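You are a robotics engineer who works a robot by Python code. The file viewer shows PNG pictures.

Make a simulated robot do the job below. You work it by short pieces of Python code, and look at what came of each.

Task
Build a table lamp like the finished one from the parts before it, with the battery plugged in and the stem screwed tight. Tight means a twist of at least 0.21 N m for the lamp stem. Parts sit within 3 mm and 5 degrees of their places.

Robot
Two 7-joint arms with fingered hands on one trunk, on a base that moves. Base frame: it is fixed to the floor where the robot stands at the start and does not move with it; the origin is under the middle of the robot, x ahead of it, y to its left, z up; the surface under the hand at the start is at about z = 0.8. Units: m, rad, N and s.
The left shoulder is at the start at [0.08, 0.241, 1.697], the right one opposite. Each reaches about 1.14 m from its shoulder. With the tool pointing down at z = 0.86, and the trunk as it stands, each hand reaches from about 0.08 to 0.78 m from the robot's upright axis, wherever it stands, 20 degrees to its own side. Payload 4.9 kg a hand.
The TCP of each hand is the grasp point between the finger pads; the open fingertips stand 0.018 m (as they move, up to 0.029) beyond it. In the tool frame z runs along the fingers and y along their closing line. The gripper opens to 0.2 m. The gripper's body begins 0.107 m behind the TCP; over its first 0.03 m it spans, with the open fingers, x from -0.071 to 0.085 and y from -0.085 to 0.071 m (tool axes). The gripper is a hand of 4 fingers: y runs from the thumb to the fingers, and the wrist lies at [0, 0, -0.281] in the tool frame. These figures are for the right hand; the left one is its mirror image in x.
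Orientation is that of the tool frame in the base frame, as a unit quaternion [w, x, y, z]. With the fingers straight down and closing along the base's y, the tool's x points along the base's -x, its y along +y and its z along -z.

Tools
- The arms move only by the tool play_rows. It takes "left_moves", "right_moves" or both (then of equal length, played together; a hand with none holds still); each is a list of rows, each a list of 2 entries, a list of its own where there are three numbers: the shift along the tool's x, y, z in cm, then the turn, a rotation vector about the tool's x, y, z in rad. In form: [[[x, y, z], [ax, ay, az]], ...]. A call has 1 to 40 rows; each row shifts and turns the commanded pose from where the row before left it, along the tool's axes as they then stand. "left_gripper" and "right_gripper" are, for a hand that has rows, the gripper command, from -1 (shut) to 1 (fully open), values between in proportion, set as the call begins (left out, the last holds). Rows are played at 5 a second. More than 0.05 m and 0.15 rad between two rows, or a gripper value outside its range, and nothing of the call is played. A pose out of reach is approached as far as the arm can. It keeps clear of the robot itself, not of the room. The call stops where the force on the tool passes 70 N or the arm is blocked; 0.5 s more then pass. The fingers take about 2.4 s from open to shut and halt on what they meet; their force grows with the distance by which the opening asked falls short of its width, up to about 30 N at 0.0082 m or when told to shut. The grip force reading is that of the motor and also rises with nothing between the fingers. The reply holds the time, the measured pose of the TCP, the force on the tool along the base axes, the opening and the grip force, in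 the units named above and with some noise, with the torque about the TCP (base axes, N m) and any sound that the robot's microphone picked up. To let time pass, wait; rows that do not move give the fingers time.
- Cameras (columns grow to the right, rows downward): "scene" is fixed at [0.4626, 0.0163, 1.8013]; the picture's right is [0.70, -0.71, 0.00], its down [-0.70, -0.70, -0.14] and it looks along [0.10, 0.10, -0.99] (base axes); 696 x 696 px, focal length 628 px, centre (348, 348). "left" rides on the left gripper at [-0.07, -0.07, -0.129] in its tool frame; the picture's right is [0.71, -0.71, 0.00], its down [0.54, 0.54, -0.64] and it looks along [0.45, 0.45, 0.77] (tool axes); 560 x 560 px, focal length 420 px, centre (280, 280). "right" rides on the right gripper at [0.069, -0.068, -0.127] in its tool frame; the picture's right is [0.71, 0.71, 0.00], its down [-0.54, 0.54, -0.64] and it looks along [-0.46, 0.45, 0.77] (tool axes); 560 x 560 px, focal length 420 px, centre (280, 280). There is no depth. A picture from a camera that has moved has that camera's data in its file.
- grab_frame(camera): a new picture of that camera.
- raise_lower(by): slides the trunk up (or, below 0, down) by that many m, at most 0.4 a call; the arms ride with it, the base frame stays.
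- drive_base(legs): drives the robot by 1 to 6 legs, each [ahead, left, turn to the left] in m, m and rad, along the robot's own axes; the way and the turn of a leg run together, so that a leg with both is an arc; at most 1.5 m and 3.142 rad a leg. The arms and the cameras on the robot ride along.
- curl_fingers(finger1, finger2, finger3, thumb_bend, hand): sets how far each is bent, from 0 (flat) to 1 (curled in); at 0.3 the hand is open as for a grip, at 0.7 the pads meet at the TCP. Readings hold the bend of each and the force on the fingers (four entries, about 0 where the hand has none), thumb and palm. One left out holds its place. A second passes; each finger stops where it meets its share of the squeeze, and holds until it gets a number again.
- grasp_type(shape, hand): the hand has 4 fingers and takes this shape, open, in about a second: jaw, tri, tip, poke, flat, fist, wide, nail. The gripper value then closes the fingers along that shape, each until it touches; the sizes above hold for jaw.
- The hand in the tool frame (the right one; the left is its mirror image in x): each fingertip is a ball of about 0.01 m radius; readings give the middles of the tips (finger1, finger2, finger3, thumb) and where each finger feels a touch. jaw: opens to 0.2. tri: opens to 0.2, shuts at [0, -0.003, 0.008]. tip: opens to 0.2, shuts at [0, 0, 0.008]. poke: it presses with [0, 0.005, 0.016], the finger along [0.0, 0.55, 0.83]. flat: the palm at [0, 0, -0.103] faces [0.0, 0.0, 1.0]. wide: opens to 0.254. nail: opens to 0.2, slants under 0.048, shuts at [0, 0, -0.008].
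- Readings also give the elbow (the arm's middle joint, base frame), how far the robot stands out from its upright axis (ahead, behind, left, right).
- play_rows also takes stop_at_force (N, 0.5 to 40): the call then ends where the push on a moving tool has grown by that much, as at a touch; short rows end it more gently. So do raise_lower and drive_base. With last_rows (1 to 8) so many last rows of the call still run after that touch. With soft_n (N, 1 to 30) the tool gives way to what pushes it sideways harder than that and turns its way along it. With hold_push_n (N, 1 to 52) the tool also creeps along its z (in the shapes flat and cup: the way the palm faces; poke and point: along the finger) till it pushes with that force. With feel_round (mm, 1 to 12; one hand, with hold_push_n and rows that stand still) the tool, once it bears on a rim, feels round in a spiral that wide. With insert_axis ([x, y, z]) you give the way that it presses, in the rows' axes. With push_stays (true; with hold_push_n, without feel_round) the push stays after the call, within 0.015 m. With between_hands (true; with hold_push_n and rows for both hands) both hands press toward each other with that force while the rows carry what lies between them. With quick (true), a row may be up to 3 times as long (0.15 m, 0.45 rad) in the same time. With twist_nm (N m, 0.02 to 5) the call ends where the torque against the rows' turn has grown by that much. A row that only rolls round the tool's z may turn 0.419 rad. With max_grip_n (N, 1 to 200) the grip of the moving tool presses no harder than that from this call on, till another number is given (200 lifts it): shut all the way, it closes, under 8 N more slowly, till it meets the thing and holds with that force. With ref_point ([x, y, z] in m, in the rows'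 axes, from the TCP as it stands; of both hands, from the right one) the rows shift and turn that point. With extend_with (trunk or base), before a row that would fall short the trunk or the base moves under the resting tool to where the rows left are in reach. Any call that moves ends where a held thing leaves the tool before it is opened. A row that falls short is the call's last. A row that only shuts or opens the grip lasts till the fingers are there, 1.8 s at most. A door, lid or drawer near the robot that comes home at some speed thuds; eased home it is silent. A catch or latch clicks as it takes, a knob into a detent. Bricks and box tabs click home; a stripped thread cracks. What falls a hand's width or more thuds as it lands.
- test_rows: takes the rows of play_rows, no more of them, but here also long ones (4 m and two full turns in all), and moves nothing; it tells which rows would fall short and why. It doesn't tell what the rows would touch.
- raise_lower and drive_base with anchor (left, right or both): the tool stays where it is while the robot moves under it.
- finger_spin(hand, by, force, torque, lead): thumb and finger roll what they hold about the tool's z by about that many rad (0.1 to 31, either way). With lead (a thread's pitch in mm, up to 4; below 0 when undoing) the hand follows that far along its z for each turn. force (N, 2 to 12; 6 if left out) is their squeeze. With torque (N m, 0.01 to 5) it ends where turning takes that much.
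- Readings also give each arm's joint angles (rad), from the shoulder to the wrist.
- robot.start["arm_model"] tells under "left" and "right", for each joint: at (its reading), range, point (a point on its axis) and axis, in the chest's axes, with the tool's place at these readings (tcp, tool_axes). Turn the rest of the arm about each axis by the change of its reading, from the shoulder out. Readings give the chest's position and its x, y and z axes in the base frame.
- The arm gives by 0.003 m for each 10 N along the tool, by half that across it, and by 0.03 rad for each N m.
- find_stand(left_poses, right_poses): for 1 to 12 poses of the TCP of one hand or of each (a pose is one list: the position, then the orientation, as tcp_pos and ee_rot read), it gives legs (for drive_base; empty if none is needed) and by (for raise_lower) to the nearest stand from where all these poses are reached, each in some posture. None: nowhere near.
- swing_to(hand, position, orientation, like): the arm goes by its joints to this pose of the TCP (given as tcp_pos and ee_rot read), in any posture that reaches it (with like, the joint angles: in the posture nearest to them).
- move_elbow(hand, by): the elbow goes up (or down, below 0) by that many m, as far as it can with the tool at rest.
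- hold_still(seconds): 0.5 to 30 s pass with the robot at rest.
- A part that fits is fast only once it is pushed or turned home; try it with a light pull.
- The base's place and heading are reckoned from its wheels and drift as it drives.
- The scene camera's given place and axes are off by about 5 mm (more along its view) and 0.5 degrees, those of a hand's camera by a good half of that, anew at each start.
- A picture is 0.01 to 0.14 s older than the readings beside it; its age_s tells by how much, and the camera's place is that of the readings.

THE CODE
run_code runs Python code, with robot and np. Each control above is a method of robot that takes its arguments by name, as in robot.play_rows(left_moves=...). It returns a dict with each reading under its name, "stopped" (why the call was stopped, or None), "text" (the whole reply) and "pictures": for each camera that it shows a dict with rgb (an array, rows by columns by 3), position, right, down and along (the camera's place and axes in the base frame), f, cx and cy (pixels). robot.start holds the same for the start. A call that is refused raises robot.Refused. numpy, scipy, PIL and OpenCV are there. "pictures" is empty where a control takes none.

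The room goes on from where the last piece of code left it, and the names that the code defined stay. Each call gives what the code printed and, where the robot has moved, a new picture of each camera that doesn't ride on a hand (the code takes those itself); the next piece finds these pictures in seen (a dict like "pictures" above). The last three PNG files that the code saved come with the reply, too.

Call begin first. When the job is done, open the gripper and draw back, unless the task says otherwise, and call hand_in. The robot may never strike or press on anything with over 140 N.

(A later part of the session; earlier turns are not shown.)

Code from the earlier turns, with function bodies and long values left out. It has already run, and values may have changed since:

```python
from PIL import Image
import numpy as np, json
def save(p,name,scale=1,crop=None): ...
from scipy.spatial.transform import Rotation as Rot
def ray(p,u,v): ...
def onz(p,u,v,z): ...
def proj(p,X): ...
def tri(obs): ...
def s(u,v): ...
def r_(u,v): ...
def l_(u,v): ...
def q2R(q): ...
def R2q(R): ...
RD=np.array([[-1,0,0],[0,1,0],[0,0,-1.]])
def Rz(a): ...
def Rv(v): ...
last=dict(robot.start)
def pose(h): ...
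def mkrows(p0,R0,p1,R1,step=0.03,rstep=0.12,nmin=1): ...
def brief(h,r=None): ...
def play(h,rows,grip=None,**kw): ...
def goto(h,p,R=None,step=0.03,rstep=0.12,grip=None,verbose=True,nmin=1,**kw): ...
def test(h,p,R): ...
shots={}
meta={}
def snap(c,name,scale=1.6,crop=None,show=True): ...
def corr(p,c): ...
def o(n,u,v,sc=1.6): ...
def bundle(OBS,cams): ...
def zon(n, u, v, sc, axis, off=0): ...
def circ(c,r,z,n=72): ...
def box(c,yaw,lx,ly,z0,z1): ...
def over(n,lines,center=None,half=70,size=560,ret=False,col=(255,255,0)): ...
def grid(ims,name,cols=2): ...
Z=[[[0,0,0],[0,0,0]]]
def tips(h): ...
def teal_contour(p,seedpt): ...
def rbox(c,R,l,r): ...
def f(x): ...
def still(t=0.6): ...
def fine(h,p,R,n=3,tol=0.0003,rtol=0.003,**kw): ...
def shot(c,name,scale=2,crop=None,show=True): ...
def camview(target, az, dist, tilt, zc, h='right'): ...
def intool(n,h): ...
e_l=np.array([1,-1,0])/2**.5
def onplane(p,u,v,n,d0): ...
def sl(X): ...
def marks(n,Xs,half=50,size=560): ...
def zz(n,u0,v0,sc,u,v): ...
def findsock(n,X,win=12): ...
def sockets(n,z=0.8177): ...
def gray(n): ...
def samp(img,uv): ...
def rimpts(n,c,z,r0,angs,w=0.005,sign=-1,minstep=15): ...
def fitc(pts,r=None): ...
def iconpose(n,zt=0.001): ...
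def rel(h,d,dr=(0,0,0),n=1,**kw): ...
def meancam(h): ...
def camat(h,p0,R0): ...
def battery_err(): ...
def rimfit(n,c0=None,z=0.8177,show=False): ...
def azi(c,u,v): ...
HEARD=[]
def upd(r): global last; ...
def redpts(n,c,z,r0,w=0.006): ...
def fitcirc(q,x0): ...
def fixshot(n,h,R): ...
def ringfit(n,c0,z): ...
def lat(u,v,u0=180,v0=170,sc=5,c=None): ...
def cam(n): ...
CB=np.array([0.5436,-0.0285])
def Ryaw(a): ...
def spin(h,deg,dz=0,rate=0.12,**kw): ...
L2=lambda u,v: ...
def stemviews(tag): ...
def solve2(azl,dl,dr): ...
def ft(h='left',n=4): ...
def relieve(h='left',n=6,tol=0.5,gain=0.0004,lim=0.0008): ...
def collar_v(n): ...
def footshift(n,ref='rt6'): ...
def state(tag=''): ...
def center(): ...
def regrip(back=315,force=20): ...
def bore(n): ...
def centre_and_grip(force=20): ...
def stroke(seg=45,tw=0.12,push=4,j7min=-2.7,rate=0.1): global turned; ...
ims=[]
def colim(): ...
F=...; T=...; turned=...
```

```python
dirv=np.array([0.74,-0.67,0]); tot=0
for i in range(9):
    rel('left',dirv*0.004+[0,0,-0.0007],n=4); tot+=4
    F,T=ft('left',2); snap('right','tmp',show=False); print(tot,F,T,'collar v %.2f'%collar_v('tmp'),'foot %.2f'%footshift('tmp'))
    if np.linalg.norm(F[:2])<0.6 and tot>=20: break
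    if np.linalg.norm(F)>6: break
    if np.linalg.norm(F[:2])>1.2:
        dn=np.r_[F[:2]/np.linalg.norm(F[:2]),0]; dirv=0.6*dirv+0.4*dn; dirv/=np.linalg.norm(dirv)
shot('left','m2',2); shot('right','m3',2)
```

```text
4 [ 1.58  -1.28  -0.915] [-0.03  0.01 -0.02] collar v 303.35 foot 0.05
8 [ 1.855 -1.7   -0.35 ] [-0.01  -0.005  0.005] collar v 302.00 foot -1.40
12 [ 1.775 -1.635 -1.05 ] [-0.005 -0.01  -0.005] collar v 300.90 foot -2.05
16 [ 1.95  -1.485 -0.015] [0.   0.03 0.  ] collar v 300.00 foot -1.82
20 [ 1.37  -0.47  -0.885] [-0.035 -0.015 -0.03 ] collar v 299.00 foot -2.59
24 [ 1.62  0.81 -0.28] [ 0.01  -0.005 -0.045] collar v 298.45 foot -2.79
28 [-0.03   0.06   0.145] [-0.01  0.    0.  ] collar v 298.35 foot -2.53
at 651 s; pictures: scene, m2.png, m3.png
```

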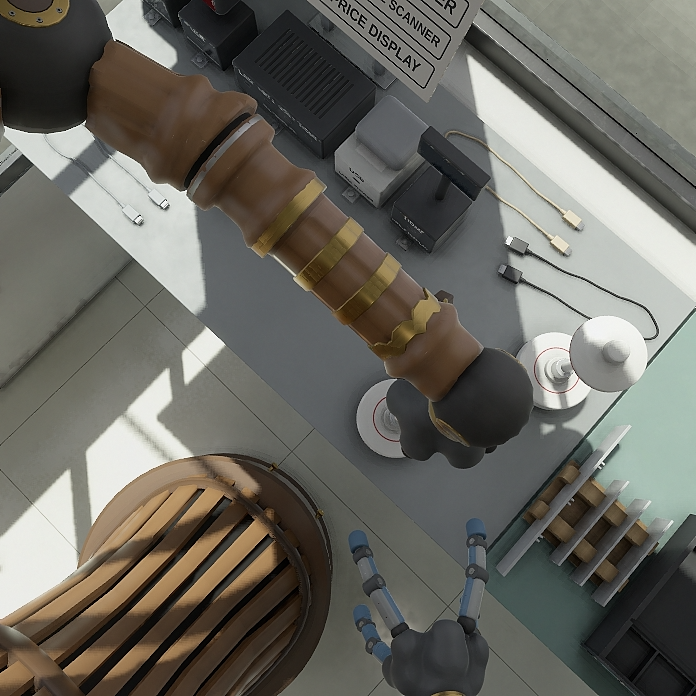

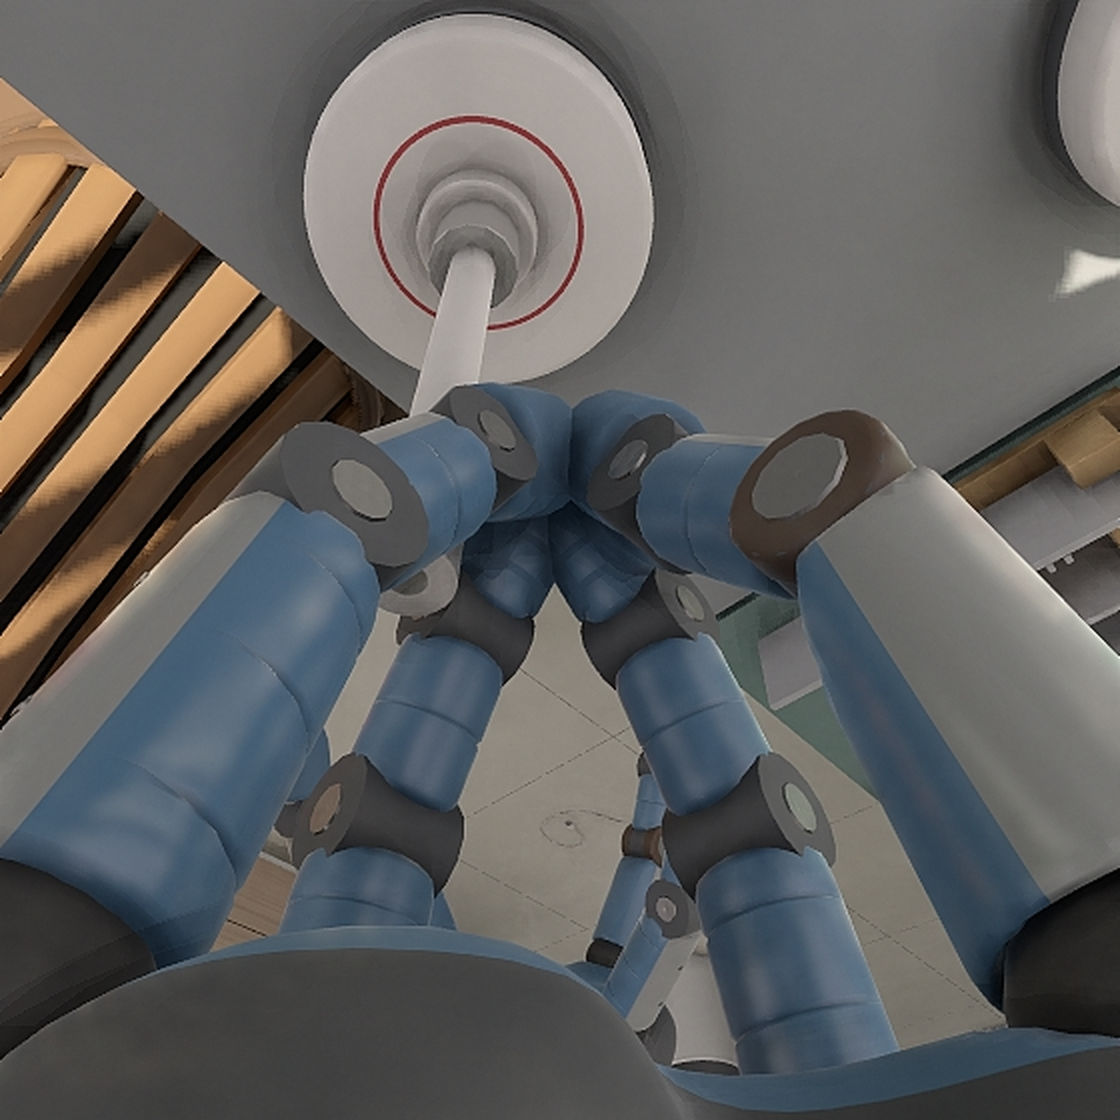

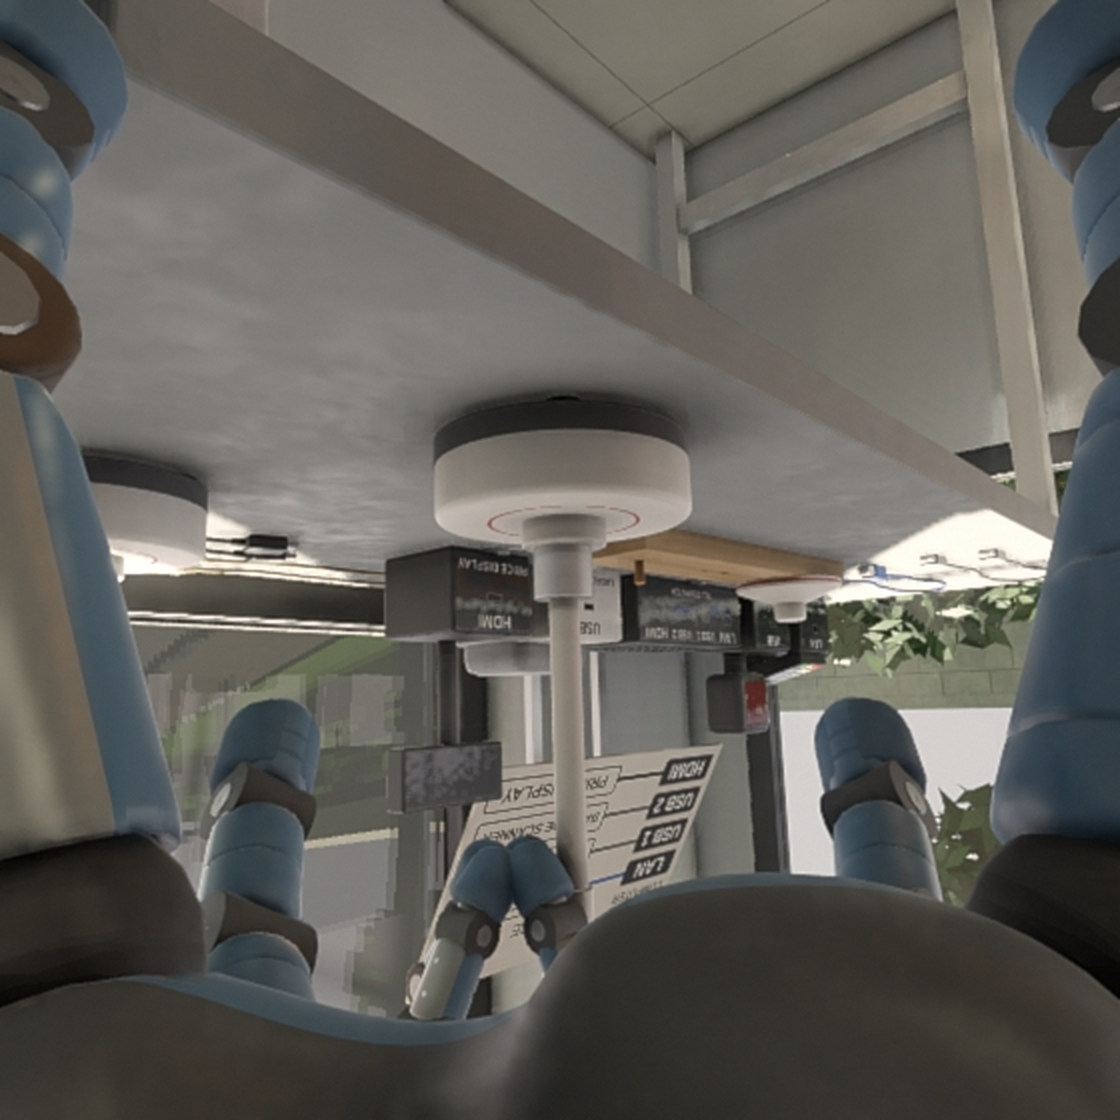

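```python
rel('left',np.array([0.74,-0.67,0])*0.025,n=5,stop_at_force=2.5); brief('left')
rel('left',[0,0,0.05],n=6,stop_at_force=2.5); brief('left')
play('left',Z*8,-0.3,max_grip_n=20)
p0,R0=pose('left'); yaw0=np.degrees(Rot.from_matrix(R0@RD.T).as_rotvec()[2]); print(yaw0)
goto('left',[0.548,-0.027,1.06],Ryaw(yaw0),step=0.015)
shot('left','m4',2); shot('right','m5',5,(180,170,400,390))
pp=fixshot('m4','left',Ryaw(yaw0)); RG=ringfit('m4',CB,0.8414); print(pp,RG)
```

```text
left t=652.9 pos [ 0.5853 -0.0638  1.0071] q [ 0.     0.73  -0.684 -0.001] F [0.1, -0.2, -0.8] T [-0.02, 0.01, -0.01] open 0.0 gf 30.2 ff [0.1, 0.0, 0.1, 0.0, 0.1, 0.0] stopped: None
left t=655.4 pos [ 0.5867 -0.0646  1.0561] q [ 0.     0.73  -0.684 -0.001] F [-0.1, -0.1, 0.1] T [-0.01, -0.01, 0.01] open 0.0 gf 29.7 ff [0.1, 0.0, 0.0, 0.1, 0.0, 0.0] stopped: None
93.72652394578698
left t=659.3 pos [ 0.5477 -0.027   1.0585] q [-0.001  0.73  -0.684  0.   ] F [-0.7, 0.0, -0.5] T [-0.02, 0.06, -0.01] open 0.0692 gf 0.0 ff [0.1, 0.1, 0.1, 0.1, 0.0, 0.0] stopped: None
[ 0.5475 -0.0264  1.0592] (array([ 0.5455, -0.0274,  0.8396]), np.float64(2.795144248587064e-05), 162)
at 660 s; pictures: scene, m4.png, m5.png
```

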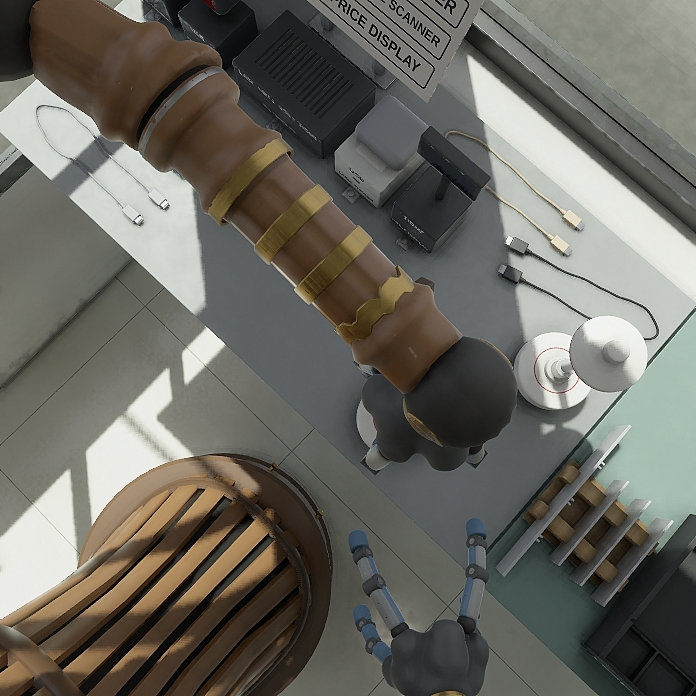

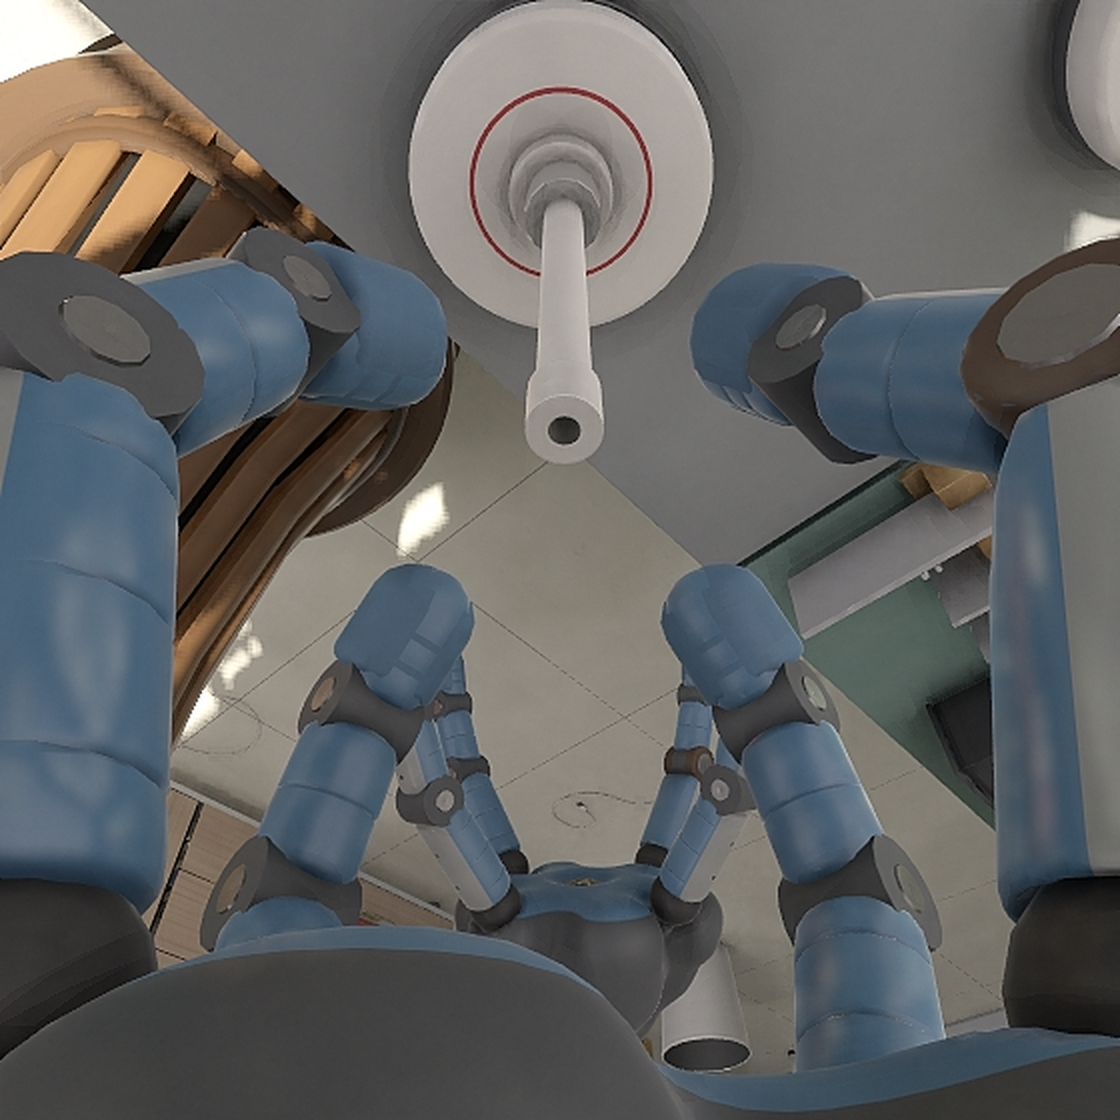

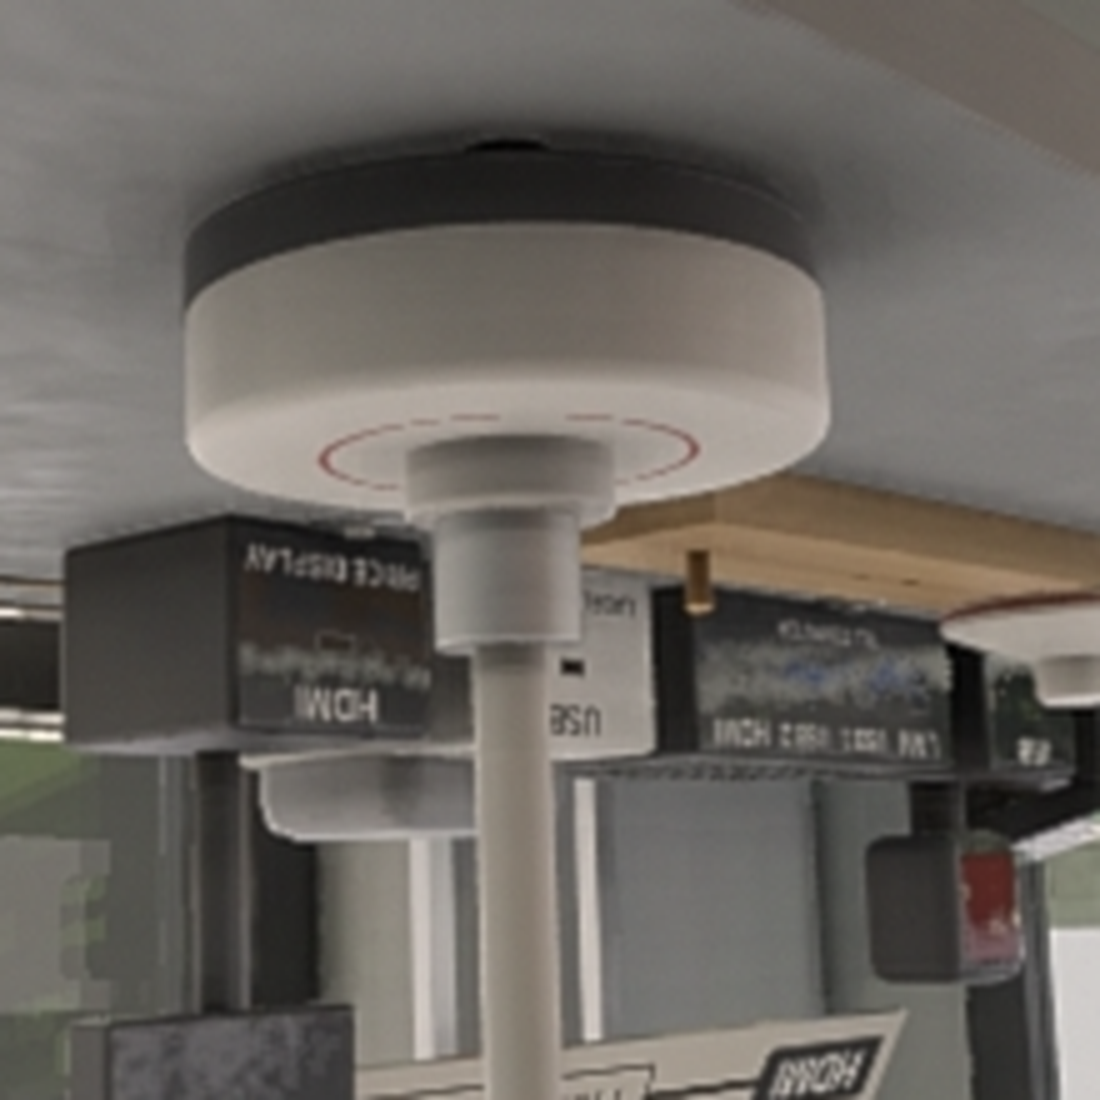

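```python
play('left',Z*4,-0.55)
play('left',[[[float(-0.0005*e_l[0]*100/6),float(-0.0005*e_l[1]*100/6),3.6/6],[0,0,0]]]*6,stop_at_force=2.5); still(0.6); brief('left')
snap('left','tmpl',show=False); shots['pre']=shots['tmpl']; meta['pre']='left'
centre_and_grip(20); relieve(n=3,tol=0.8)
ims=[colim()]; tw=0
for i in range(8):
    r=spin('left',2.5,rate=0.02,ref_point=center(),twist_nm=0.15); tw+=2.5
    F,T=ft('left',8); snap('right','tmp',show=False); ims.append(colim())
    print(tw,r['stopped'],'F',F,'T',T,'foot %.2f'%footshift('tmp'),last['left_finger forces'],tips('left')[:,:2].ravel())
    if T[2]>0.22 or r['stopped']: break
grid(ims,'g1',3)
```

```text
left t=664.7 pos [ 0.5473 -0.0258  1.0248] q [ 0.     0.73  -0.684 -0.001] F [-0.3, -0.1, 0.6] T [-0.01, -0.03, 0.0] open 0.0454 gf 0.0 ff [0.0, 0.0, 0.0, 0.0, 0.0, 0.1] stopped: None
bore [285.4221 261.6701]
left t=671.1 pos [ 0.549  -0.0249  1.023 ] q [ 0.001  0.73  -0.684 -0.001] F [-1.8, -1.5, 0.8] T [-0.03, 0.05, 0.02] open 0.0134 gf 20.4 ff [17.8, 20.5, 18.2, 0.0, 14.4, 0.0] stopped: None
centre [0.0005500000000000001, 0.0010500000000000006, 0.0] [-1.4, -0.82, -0.1] [[-0.0078, 0.0009, 0.0075], [0.0004, 0.0085, 0.0092], [0.0113, 0.0007, 0.0086], [-0.0002, -0.0075, 0.007]]
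F [-1.69   -0.8733  0.1467] T [-0.0133  0.05   -0.0233]
F [ 0.09    0.5733 -2.6033] T [ 0.0333  0.0233 -0.0267]
2.5 None F [0.5088 0.67   0.0988] T [-0.      0.0163  0.0312] foot -2.29 [18.4, 19.9, 17.7, 0.0, 13.7, 0.1] [-0.0147 -0.0004 -0.0008  0.0158  0.0161 -0.0005 -0.0006 -0.0147]
5.0 None F [1.0525 0.3875 0.0375] T [0.0175 0.0063 0.08  ] foot -2.66 [17.9, 21.1, 17.0, 0.0, 15.5, 0.0] [-0.0152  0.0002  0.0008  0.0153  0.0161 -0.0005 -0.0006 -0.0147]
7.5 None F [-0.3913  0.4113 -2.8325] T [0.01   0.02   0.0187] foot 1.27 [18.9, 20.9, 16.4, 0.0, 14.6, 0.0] [-0.0152 -0.0001  0.0008  0.0153  0.0161 -0.0005 -0.0006 -0.0147]
10.0 None F [ 0.9825  0.7813 -0.06  ] T [ 0.0125 -0.0287  0.0037] foot 2.59 [19.2, 20.7, 17.2, 0.0, 15.9, 0.0] [-0.0153 -0.0005  0.0008  0.0153  0.0161 -0.0005 -0.0006 -0.0147]
12.5 None F [ 0.6175 -1.2625 -0.0338] T [-0.035  -0.0075  0.025 ] foot 3.69 [18.4, 20.6, 18.3, 0.0, 16.3, 0.0] [-0.0153 -0.0005  0.0008  0.0153  0.0164 -0.0003 -0.0006 -0.0147]
15.0 None F [-0.1212 -1.1875 -0.0025] T [-0.015   0.0363  0.0562] foot 7.47 [18.4, 21.1, 18.5, 0.1, 16.2, 0.1] [-0.0153 -0.0005  0.0008  0.0153  0.0164 -0.0003 -0.0006 -0.0147]
17.5 None F [-0.9663  1.0938  0.095 ] T [ 0.0363  0.0137 -0.005 ] foot 10.22 [19.6, 21.5, 17.5, 0.1, 15.5, 0.0] [-0.016   0.0006 -0.0002  0.0159  0.0164 -0.0003 -0.0006 -0.0147]
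20.0 None F [-0.6875  1.2837 -0.3163] T [ 0.0338  0.0262 -0.01  ] foot 9.80 [19.2, 21.3, 17.4, 0.0, 15.6, 0.0] [-0.0156 -0.0001 -0.0002  0.0159  0.0164 -0.0003 -0.0006 -0.0147]
at 715 s; pictures: scene, g1.png
```

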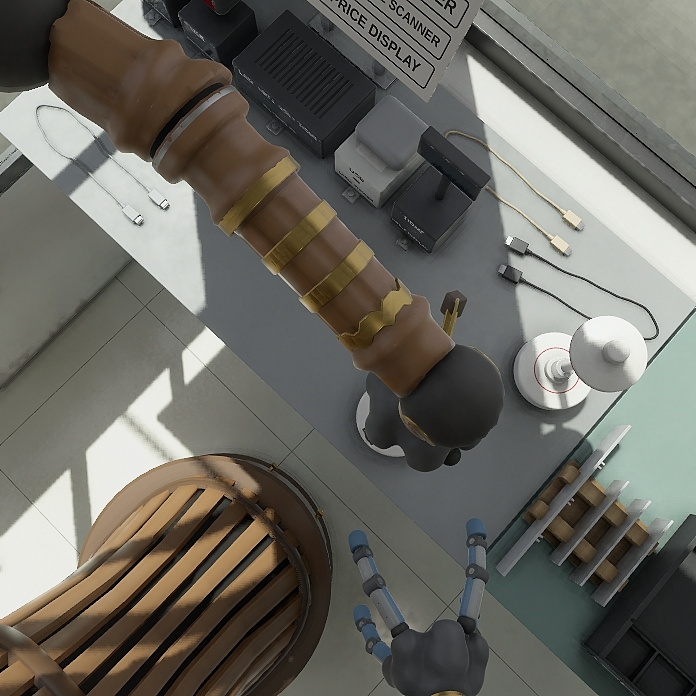

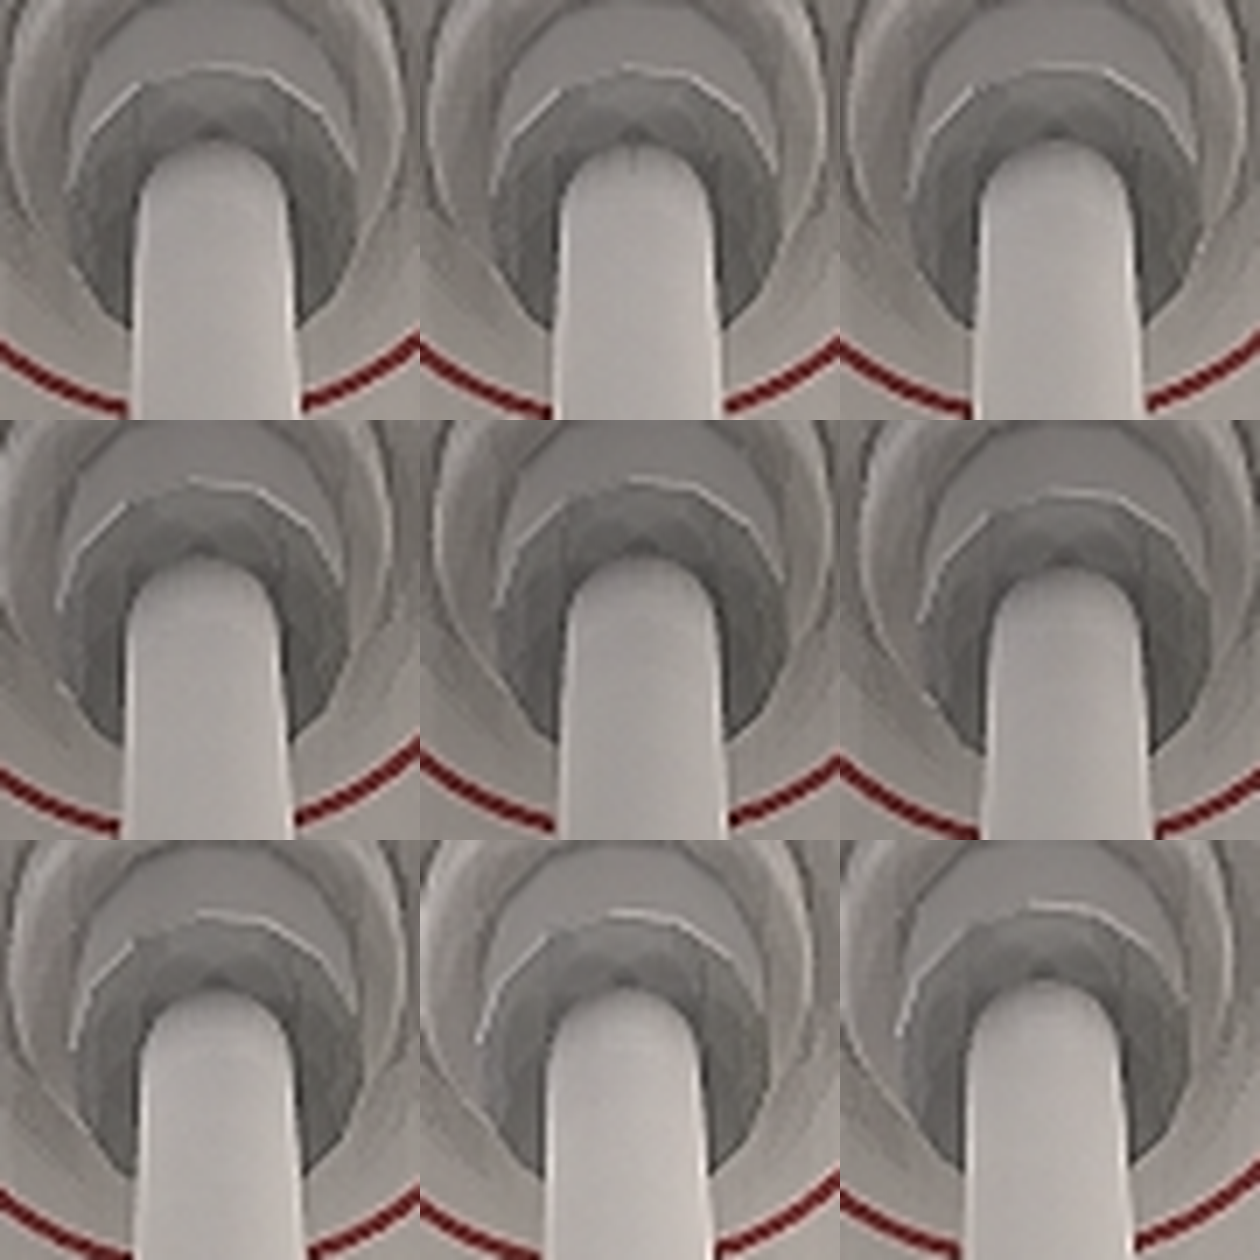

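```python
r=spin('left',-15,rate=0.03,ref_point=center(),twist_nm=0.13); F,T=state(r['stopped'])
play('left',Z*8,hold_push_n=9); relieve(n=3,tol=1.0)
ims=[colim()]; tw=0; f0=footshift('tmp')
for i in range(8):
    r=spin('left',2.5,rate=0.02,ref_point=center(),twist_nm=0.15,hold_push_n=9); tw+=2.5
    F,T=ft('left',8); snap('right','tmp',show=False); ims.append(colim())
    print(tw,r['stopped'],'F',F,'T',T,'foot %.2f'%footshift('tmp'),last['left_finger forces'],last['left_tcp_pos'],bore('tmpl'))
    if T[2]>0.215 or r['stopped'] or abs(footshift('tmp')-f0)>5: break
grid(ims,'g1',3)
```

```text
None turned 1522 tcp [0.5485, -0.0264, 1.024] F [ 1.015 -0.145  0.275] T [-0.005 -0.03  -0.025] j7 -1.621 collar v 298.90 foot 2.09
F [3.3433 0.5133 9.0767] T [-0.01   -0.0133 -0.0567]
F [0.5133 0.25   6.05  ] T [-0.0233  0.0067 -0.04  ]
2.5 None F [-0.0825  0.1113  8.6225] T [-0.0075  0.015   0.02  ] foot 0.43 [20.5, 21.2, 20.3, 0.1, 18.8, 0.0] [0.5495, -0.0259, 1.0228] [285.6805 263.4384]
5.0 None F [ 0.0825 -0.0075  8.9588] T [-0.025   0.0163  0.0125] foot 3.67 [20.6, 21.5, 19.6, 0.0, 19.5, 0.0] [0.5487, -0.0263, 1.0228] [285.4898 263.391 ]
7.5 None F [ 0.1238 -0.1637  8.9162] T [ 0.005   0.025  -0.0037] foot 5.02 [20.6, 21.5, 19.4, 0.0, 19.8, 0.0] [0.5487, -0.0264, 1.0225] [285.4604 263.9164]
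10.0 None F [ 0.6338 -0.9125  7.4713] T [-0.0075  0.0225  0.0562] foot 3.73 [18.8, 20.9, 19.7, 0.1, 20.8, 0.0] [0.5485, -0.0262, 1.0225] [285.7558 263.8302]
12.5 None F [-0.525  -1.9725  9.78  ] T [-0.03    0.035   0.0875] foot 5.39 [18.5, 22.2, 20.2, 0.0, 21.5, 0.0] [0.5486, -0.0261, 1.0223] [285.686  264.2468]
15.0 None F [-0.505  -1.4238  9.7888] T [-0.0212  0.0312  0.1662] foot 4.60 [17.3, 23.1, 19.3, 0.0, 22.9, 0.1] [0.5487, -0.0261, 1.0223] [285.553  264.1989]
17.5 None F [-0.53   -1.4737  9.0512] T [-0.02    0.0463  0.2538] foot 3.32 [15.5, 23.2, 18.5, 0.1, 23.6, 0.1] [0.5487, -0.026, 1.0224] [285.664  264.2338]
at 759 s; pictures: scene, g1.png
```

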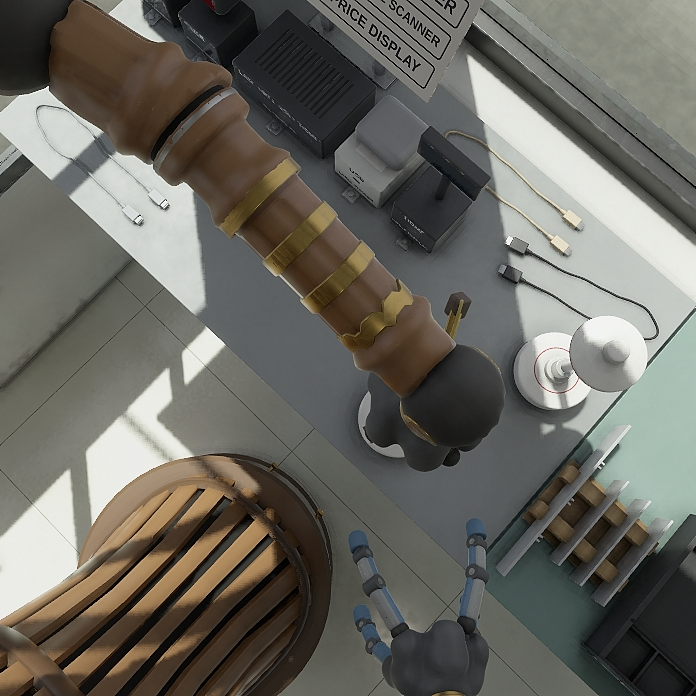

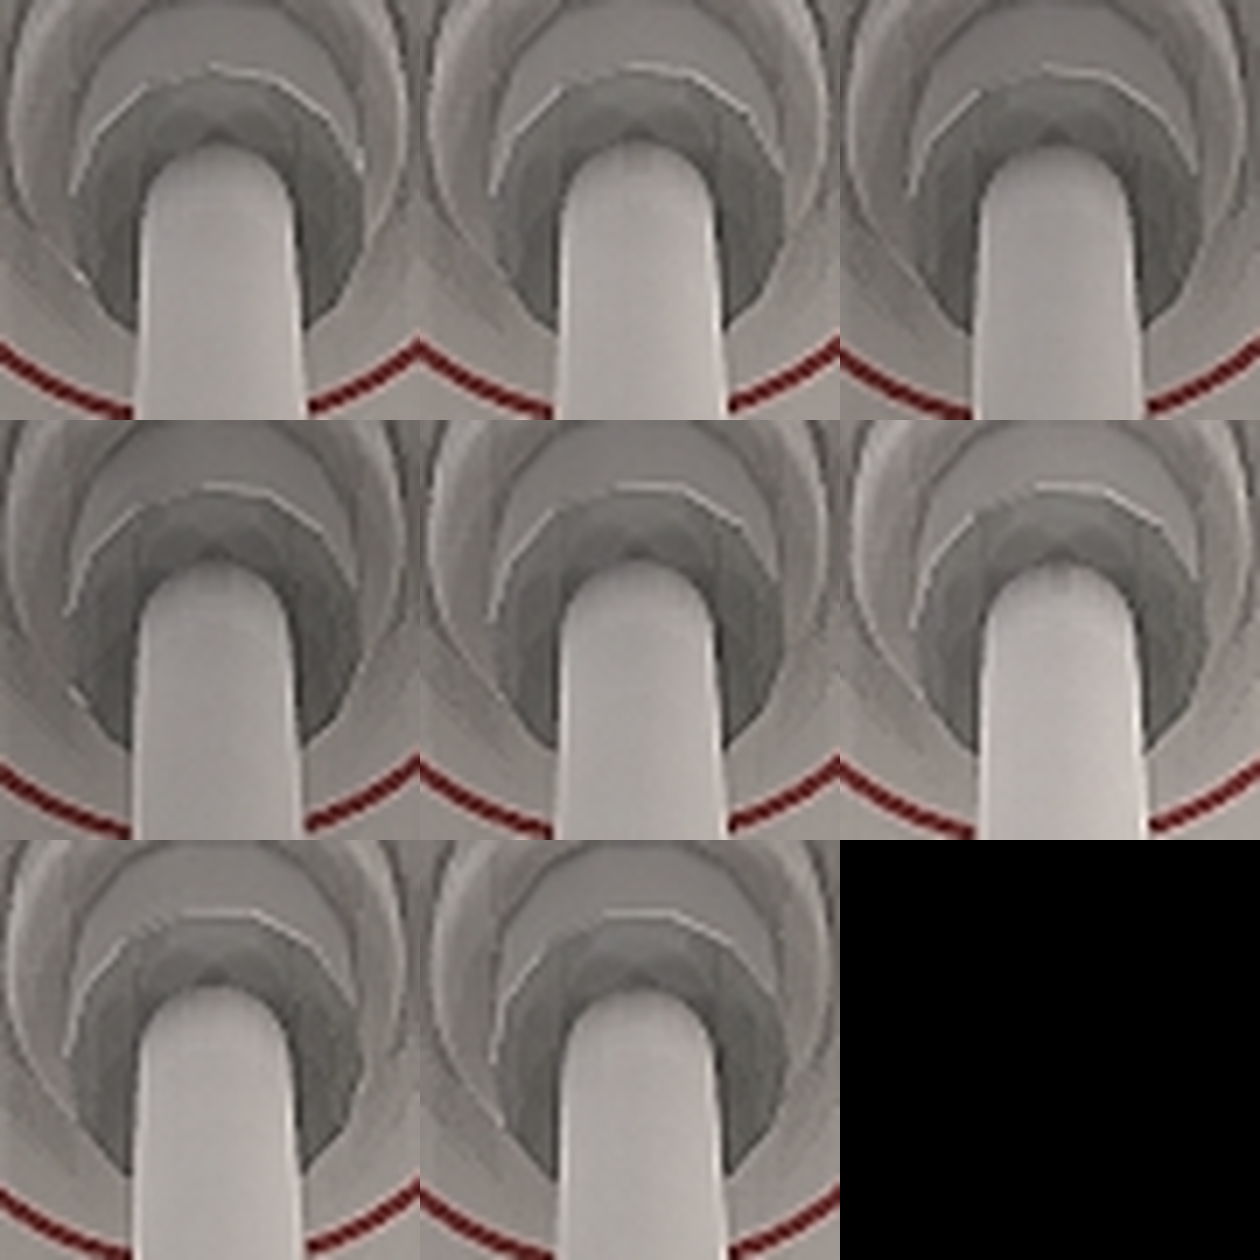

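```python
shot('right','m6',show=False); shot('left','m7',2)
ims=[Image.fromarray(np.asarray(shots[n]['rgb']).astype(np.uint8)).crop((205,180,365,440)).resize((640,1040),Image.LANCZOS) for n in ['m5','m6']]
grid(ims,'g1',2); print(ft('left',8))
```

```text
(array([-0.6425, -1.5012,  8.8187]), array([-0.0088,  0.0488,  0.2675]))
at 764 s; pictures: scene, m7.png, g1.png
```

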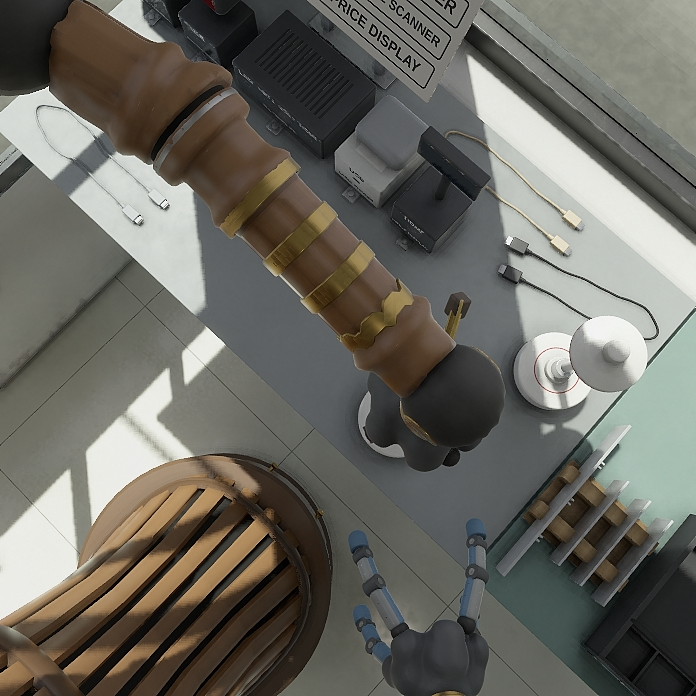

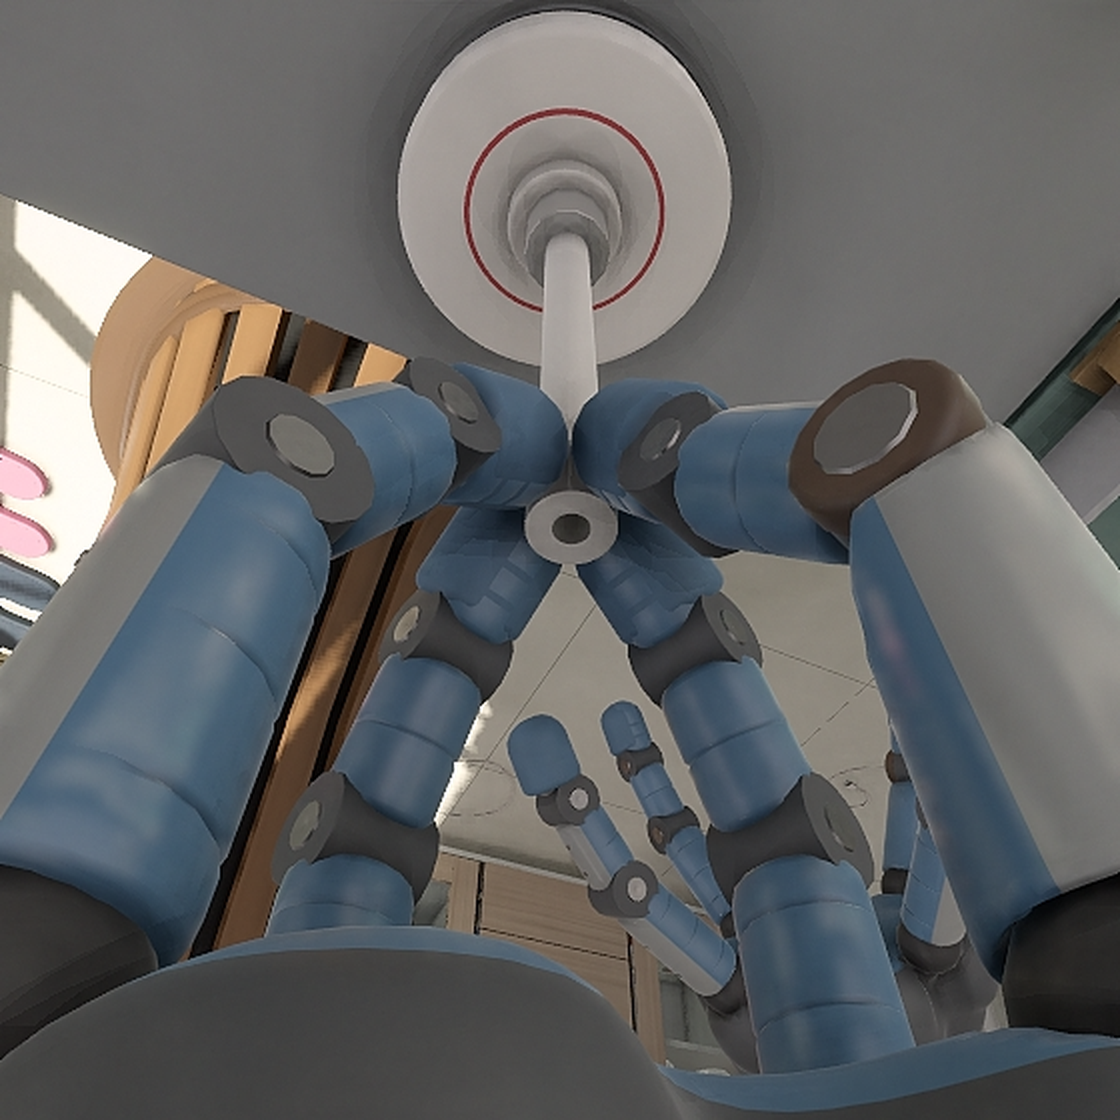

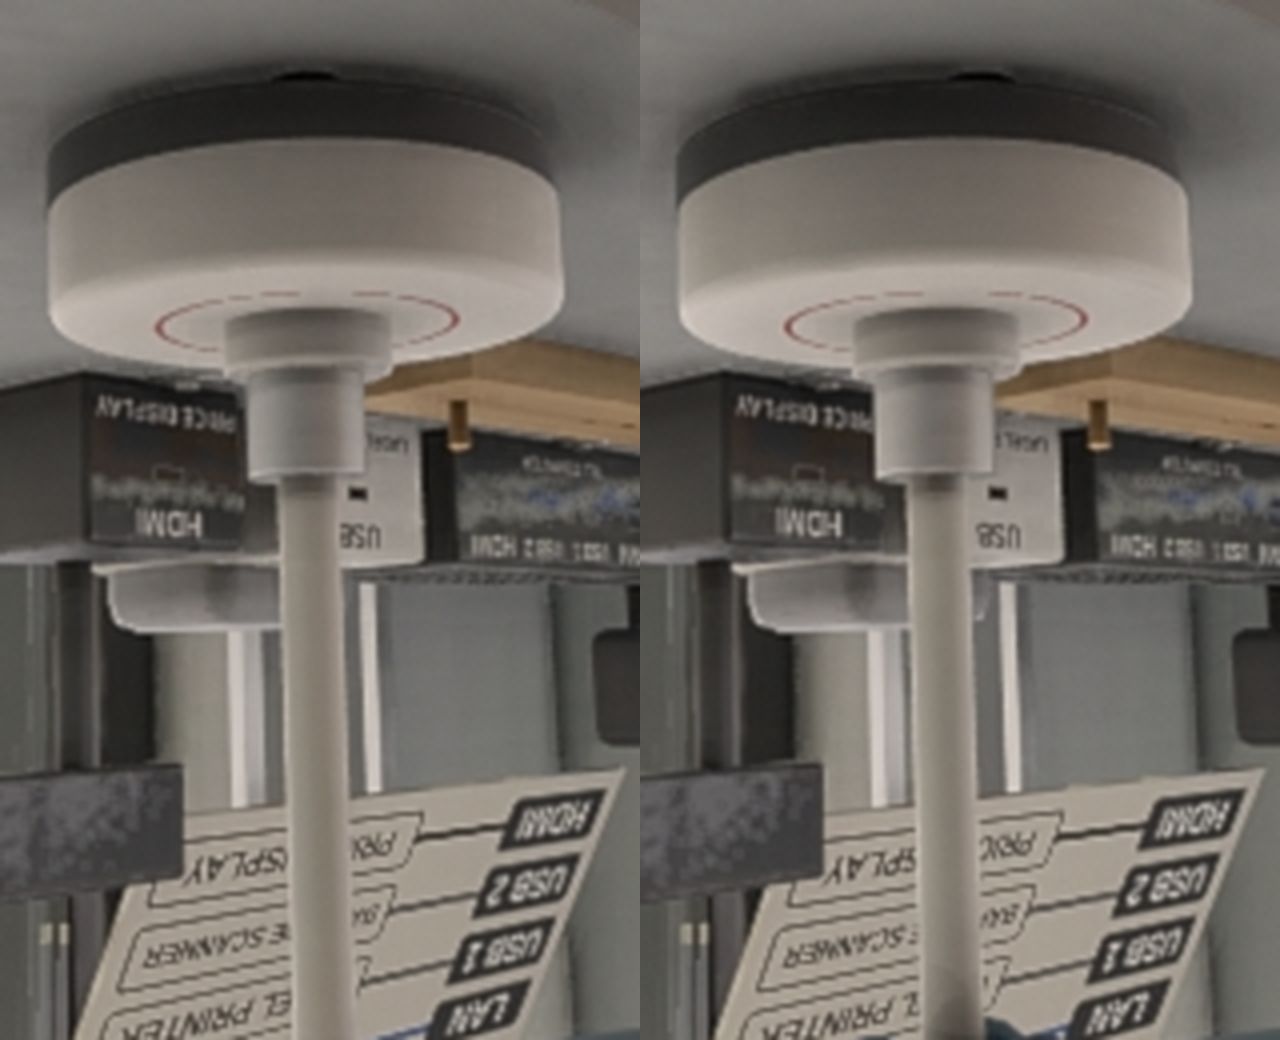

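```python
rel('left',[-0.0001,-0.00025,0])
r=spin('left',2.0,rate=0.018,ref_point=center(),twist_nm=0.08,hold_push_n=9)
F,T=ft('left',12); print(r['stopped'],F,T,last['left_finger forces'])
if not r['stopped'] or 'left the tool' not in r['stopped']:
    for i in range(5):
        spin('left',-2.0,rate=0.02,ref_point=center()); F,T=ft('left',4); print(F,T)
        if T[2]<0.05: break
    relieve(n=3,tol=0.8)
    F,T=ft('left',2); rel('left',[0,0,float(np.clip((F[2]-1)*0.0003,0,0.003))]); print(ft('left',2))
    play('left',Z*6,-0.4); brief('left')
    rel('left',[0,0,0.05],n=6,stop_at_force=3); brief('left')
shot('left','m8',2); shot('right','m9',5,(180,170,400,390))
```

```text
None [0.1158 0.2467 9.4692] [0.0167 0.0475 0.255 ] [16.2, 22.4, 17.6, 0.0, 23.1, 0.0]
[ 0.4125 -0.9125  9.11  ] [0.     0.05   0.2025]
[-0.3975 -2.16    9.605 ] [-0.0175  0.035   0.13  ]
[-0.3925 -1.7125  9.7925] [-0.01   0.03   0.085]
[-0.7275 -1.3275  8.9925] [-0.005   0.0325 -0.    ]
F [-0.27   -1.3533  8.9133] T [-0.0067  0.0333 -0.01  ]
F [-0.2633 -1.2267  8.99  ] T [-0.0067  0.0433 -0.0233]
F [1.31   1.4233 9.4   ] T [ 0.0067  0.0433 -0.0433]
(array([-0.15 , -1.24 ,  2.505]), array([ 0.005,  0.05 , -0.015]))
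left t=795.1 pos [ 0.5489 -0.0268  1.0194] q [-0.001 -0.626  0.78   0.001] F [-0.2, 0.2, 0.1] T [0.02, -0.01, 0.05] open 0.0593 gf 0.0 ff [0.0, 0.0, 0.0, 0.0, 0.1, 0.0] stopped: None
left t=797.5 pos [ 0.5482 -0.0256  1.0706] q [-0.001 -0.626  0.78   0.001] F [-0.7, -0.4, -0.2] T [-0.03, 0.02, -0.01] open 0.0593 gf 0.2 ff [0.0, 0.0, 0.0, 0.0, 0.0, 0.0] stopped: None
at 799 s; pictures: scene, m8.png, m9.png
```

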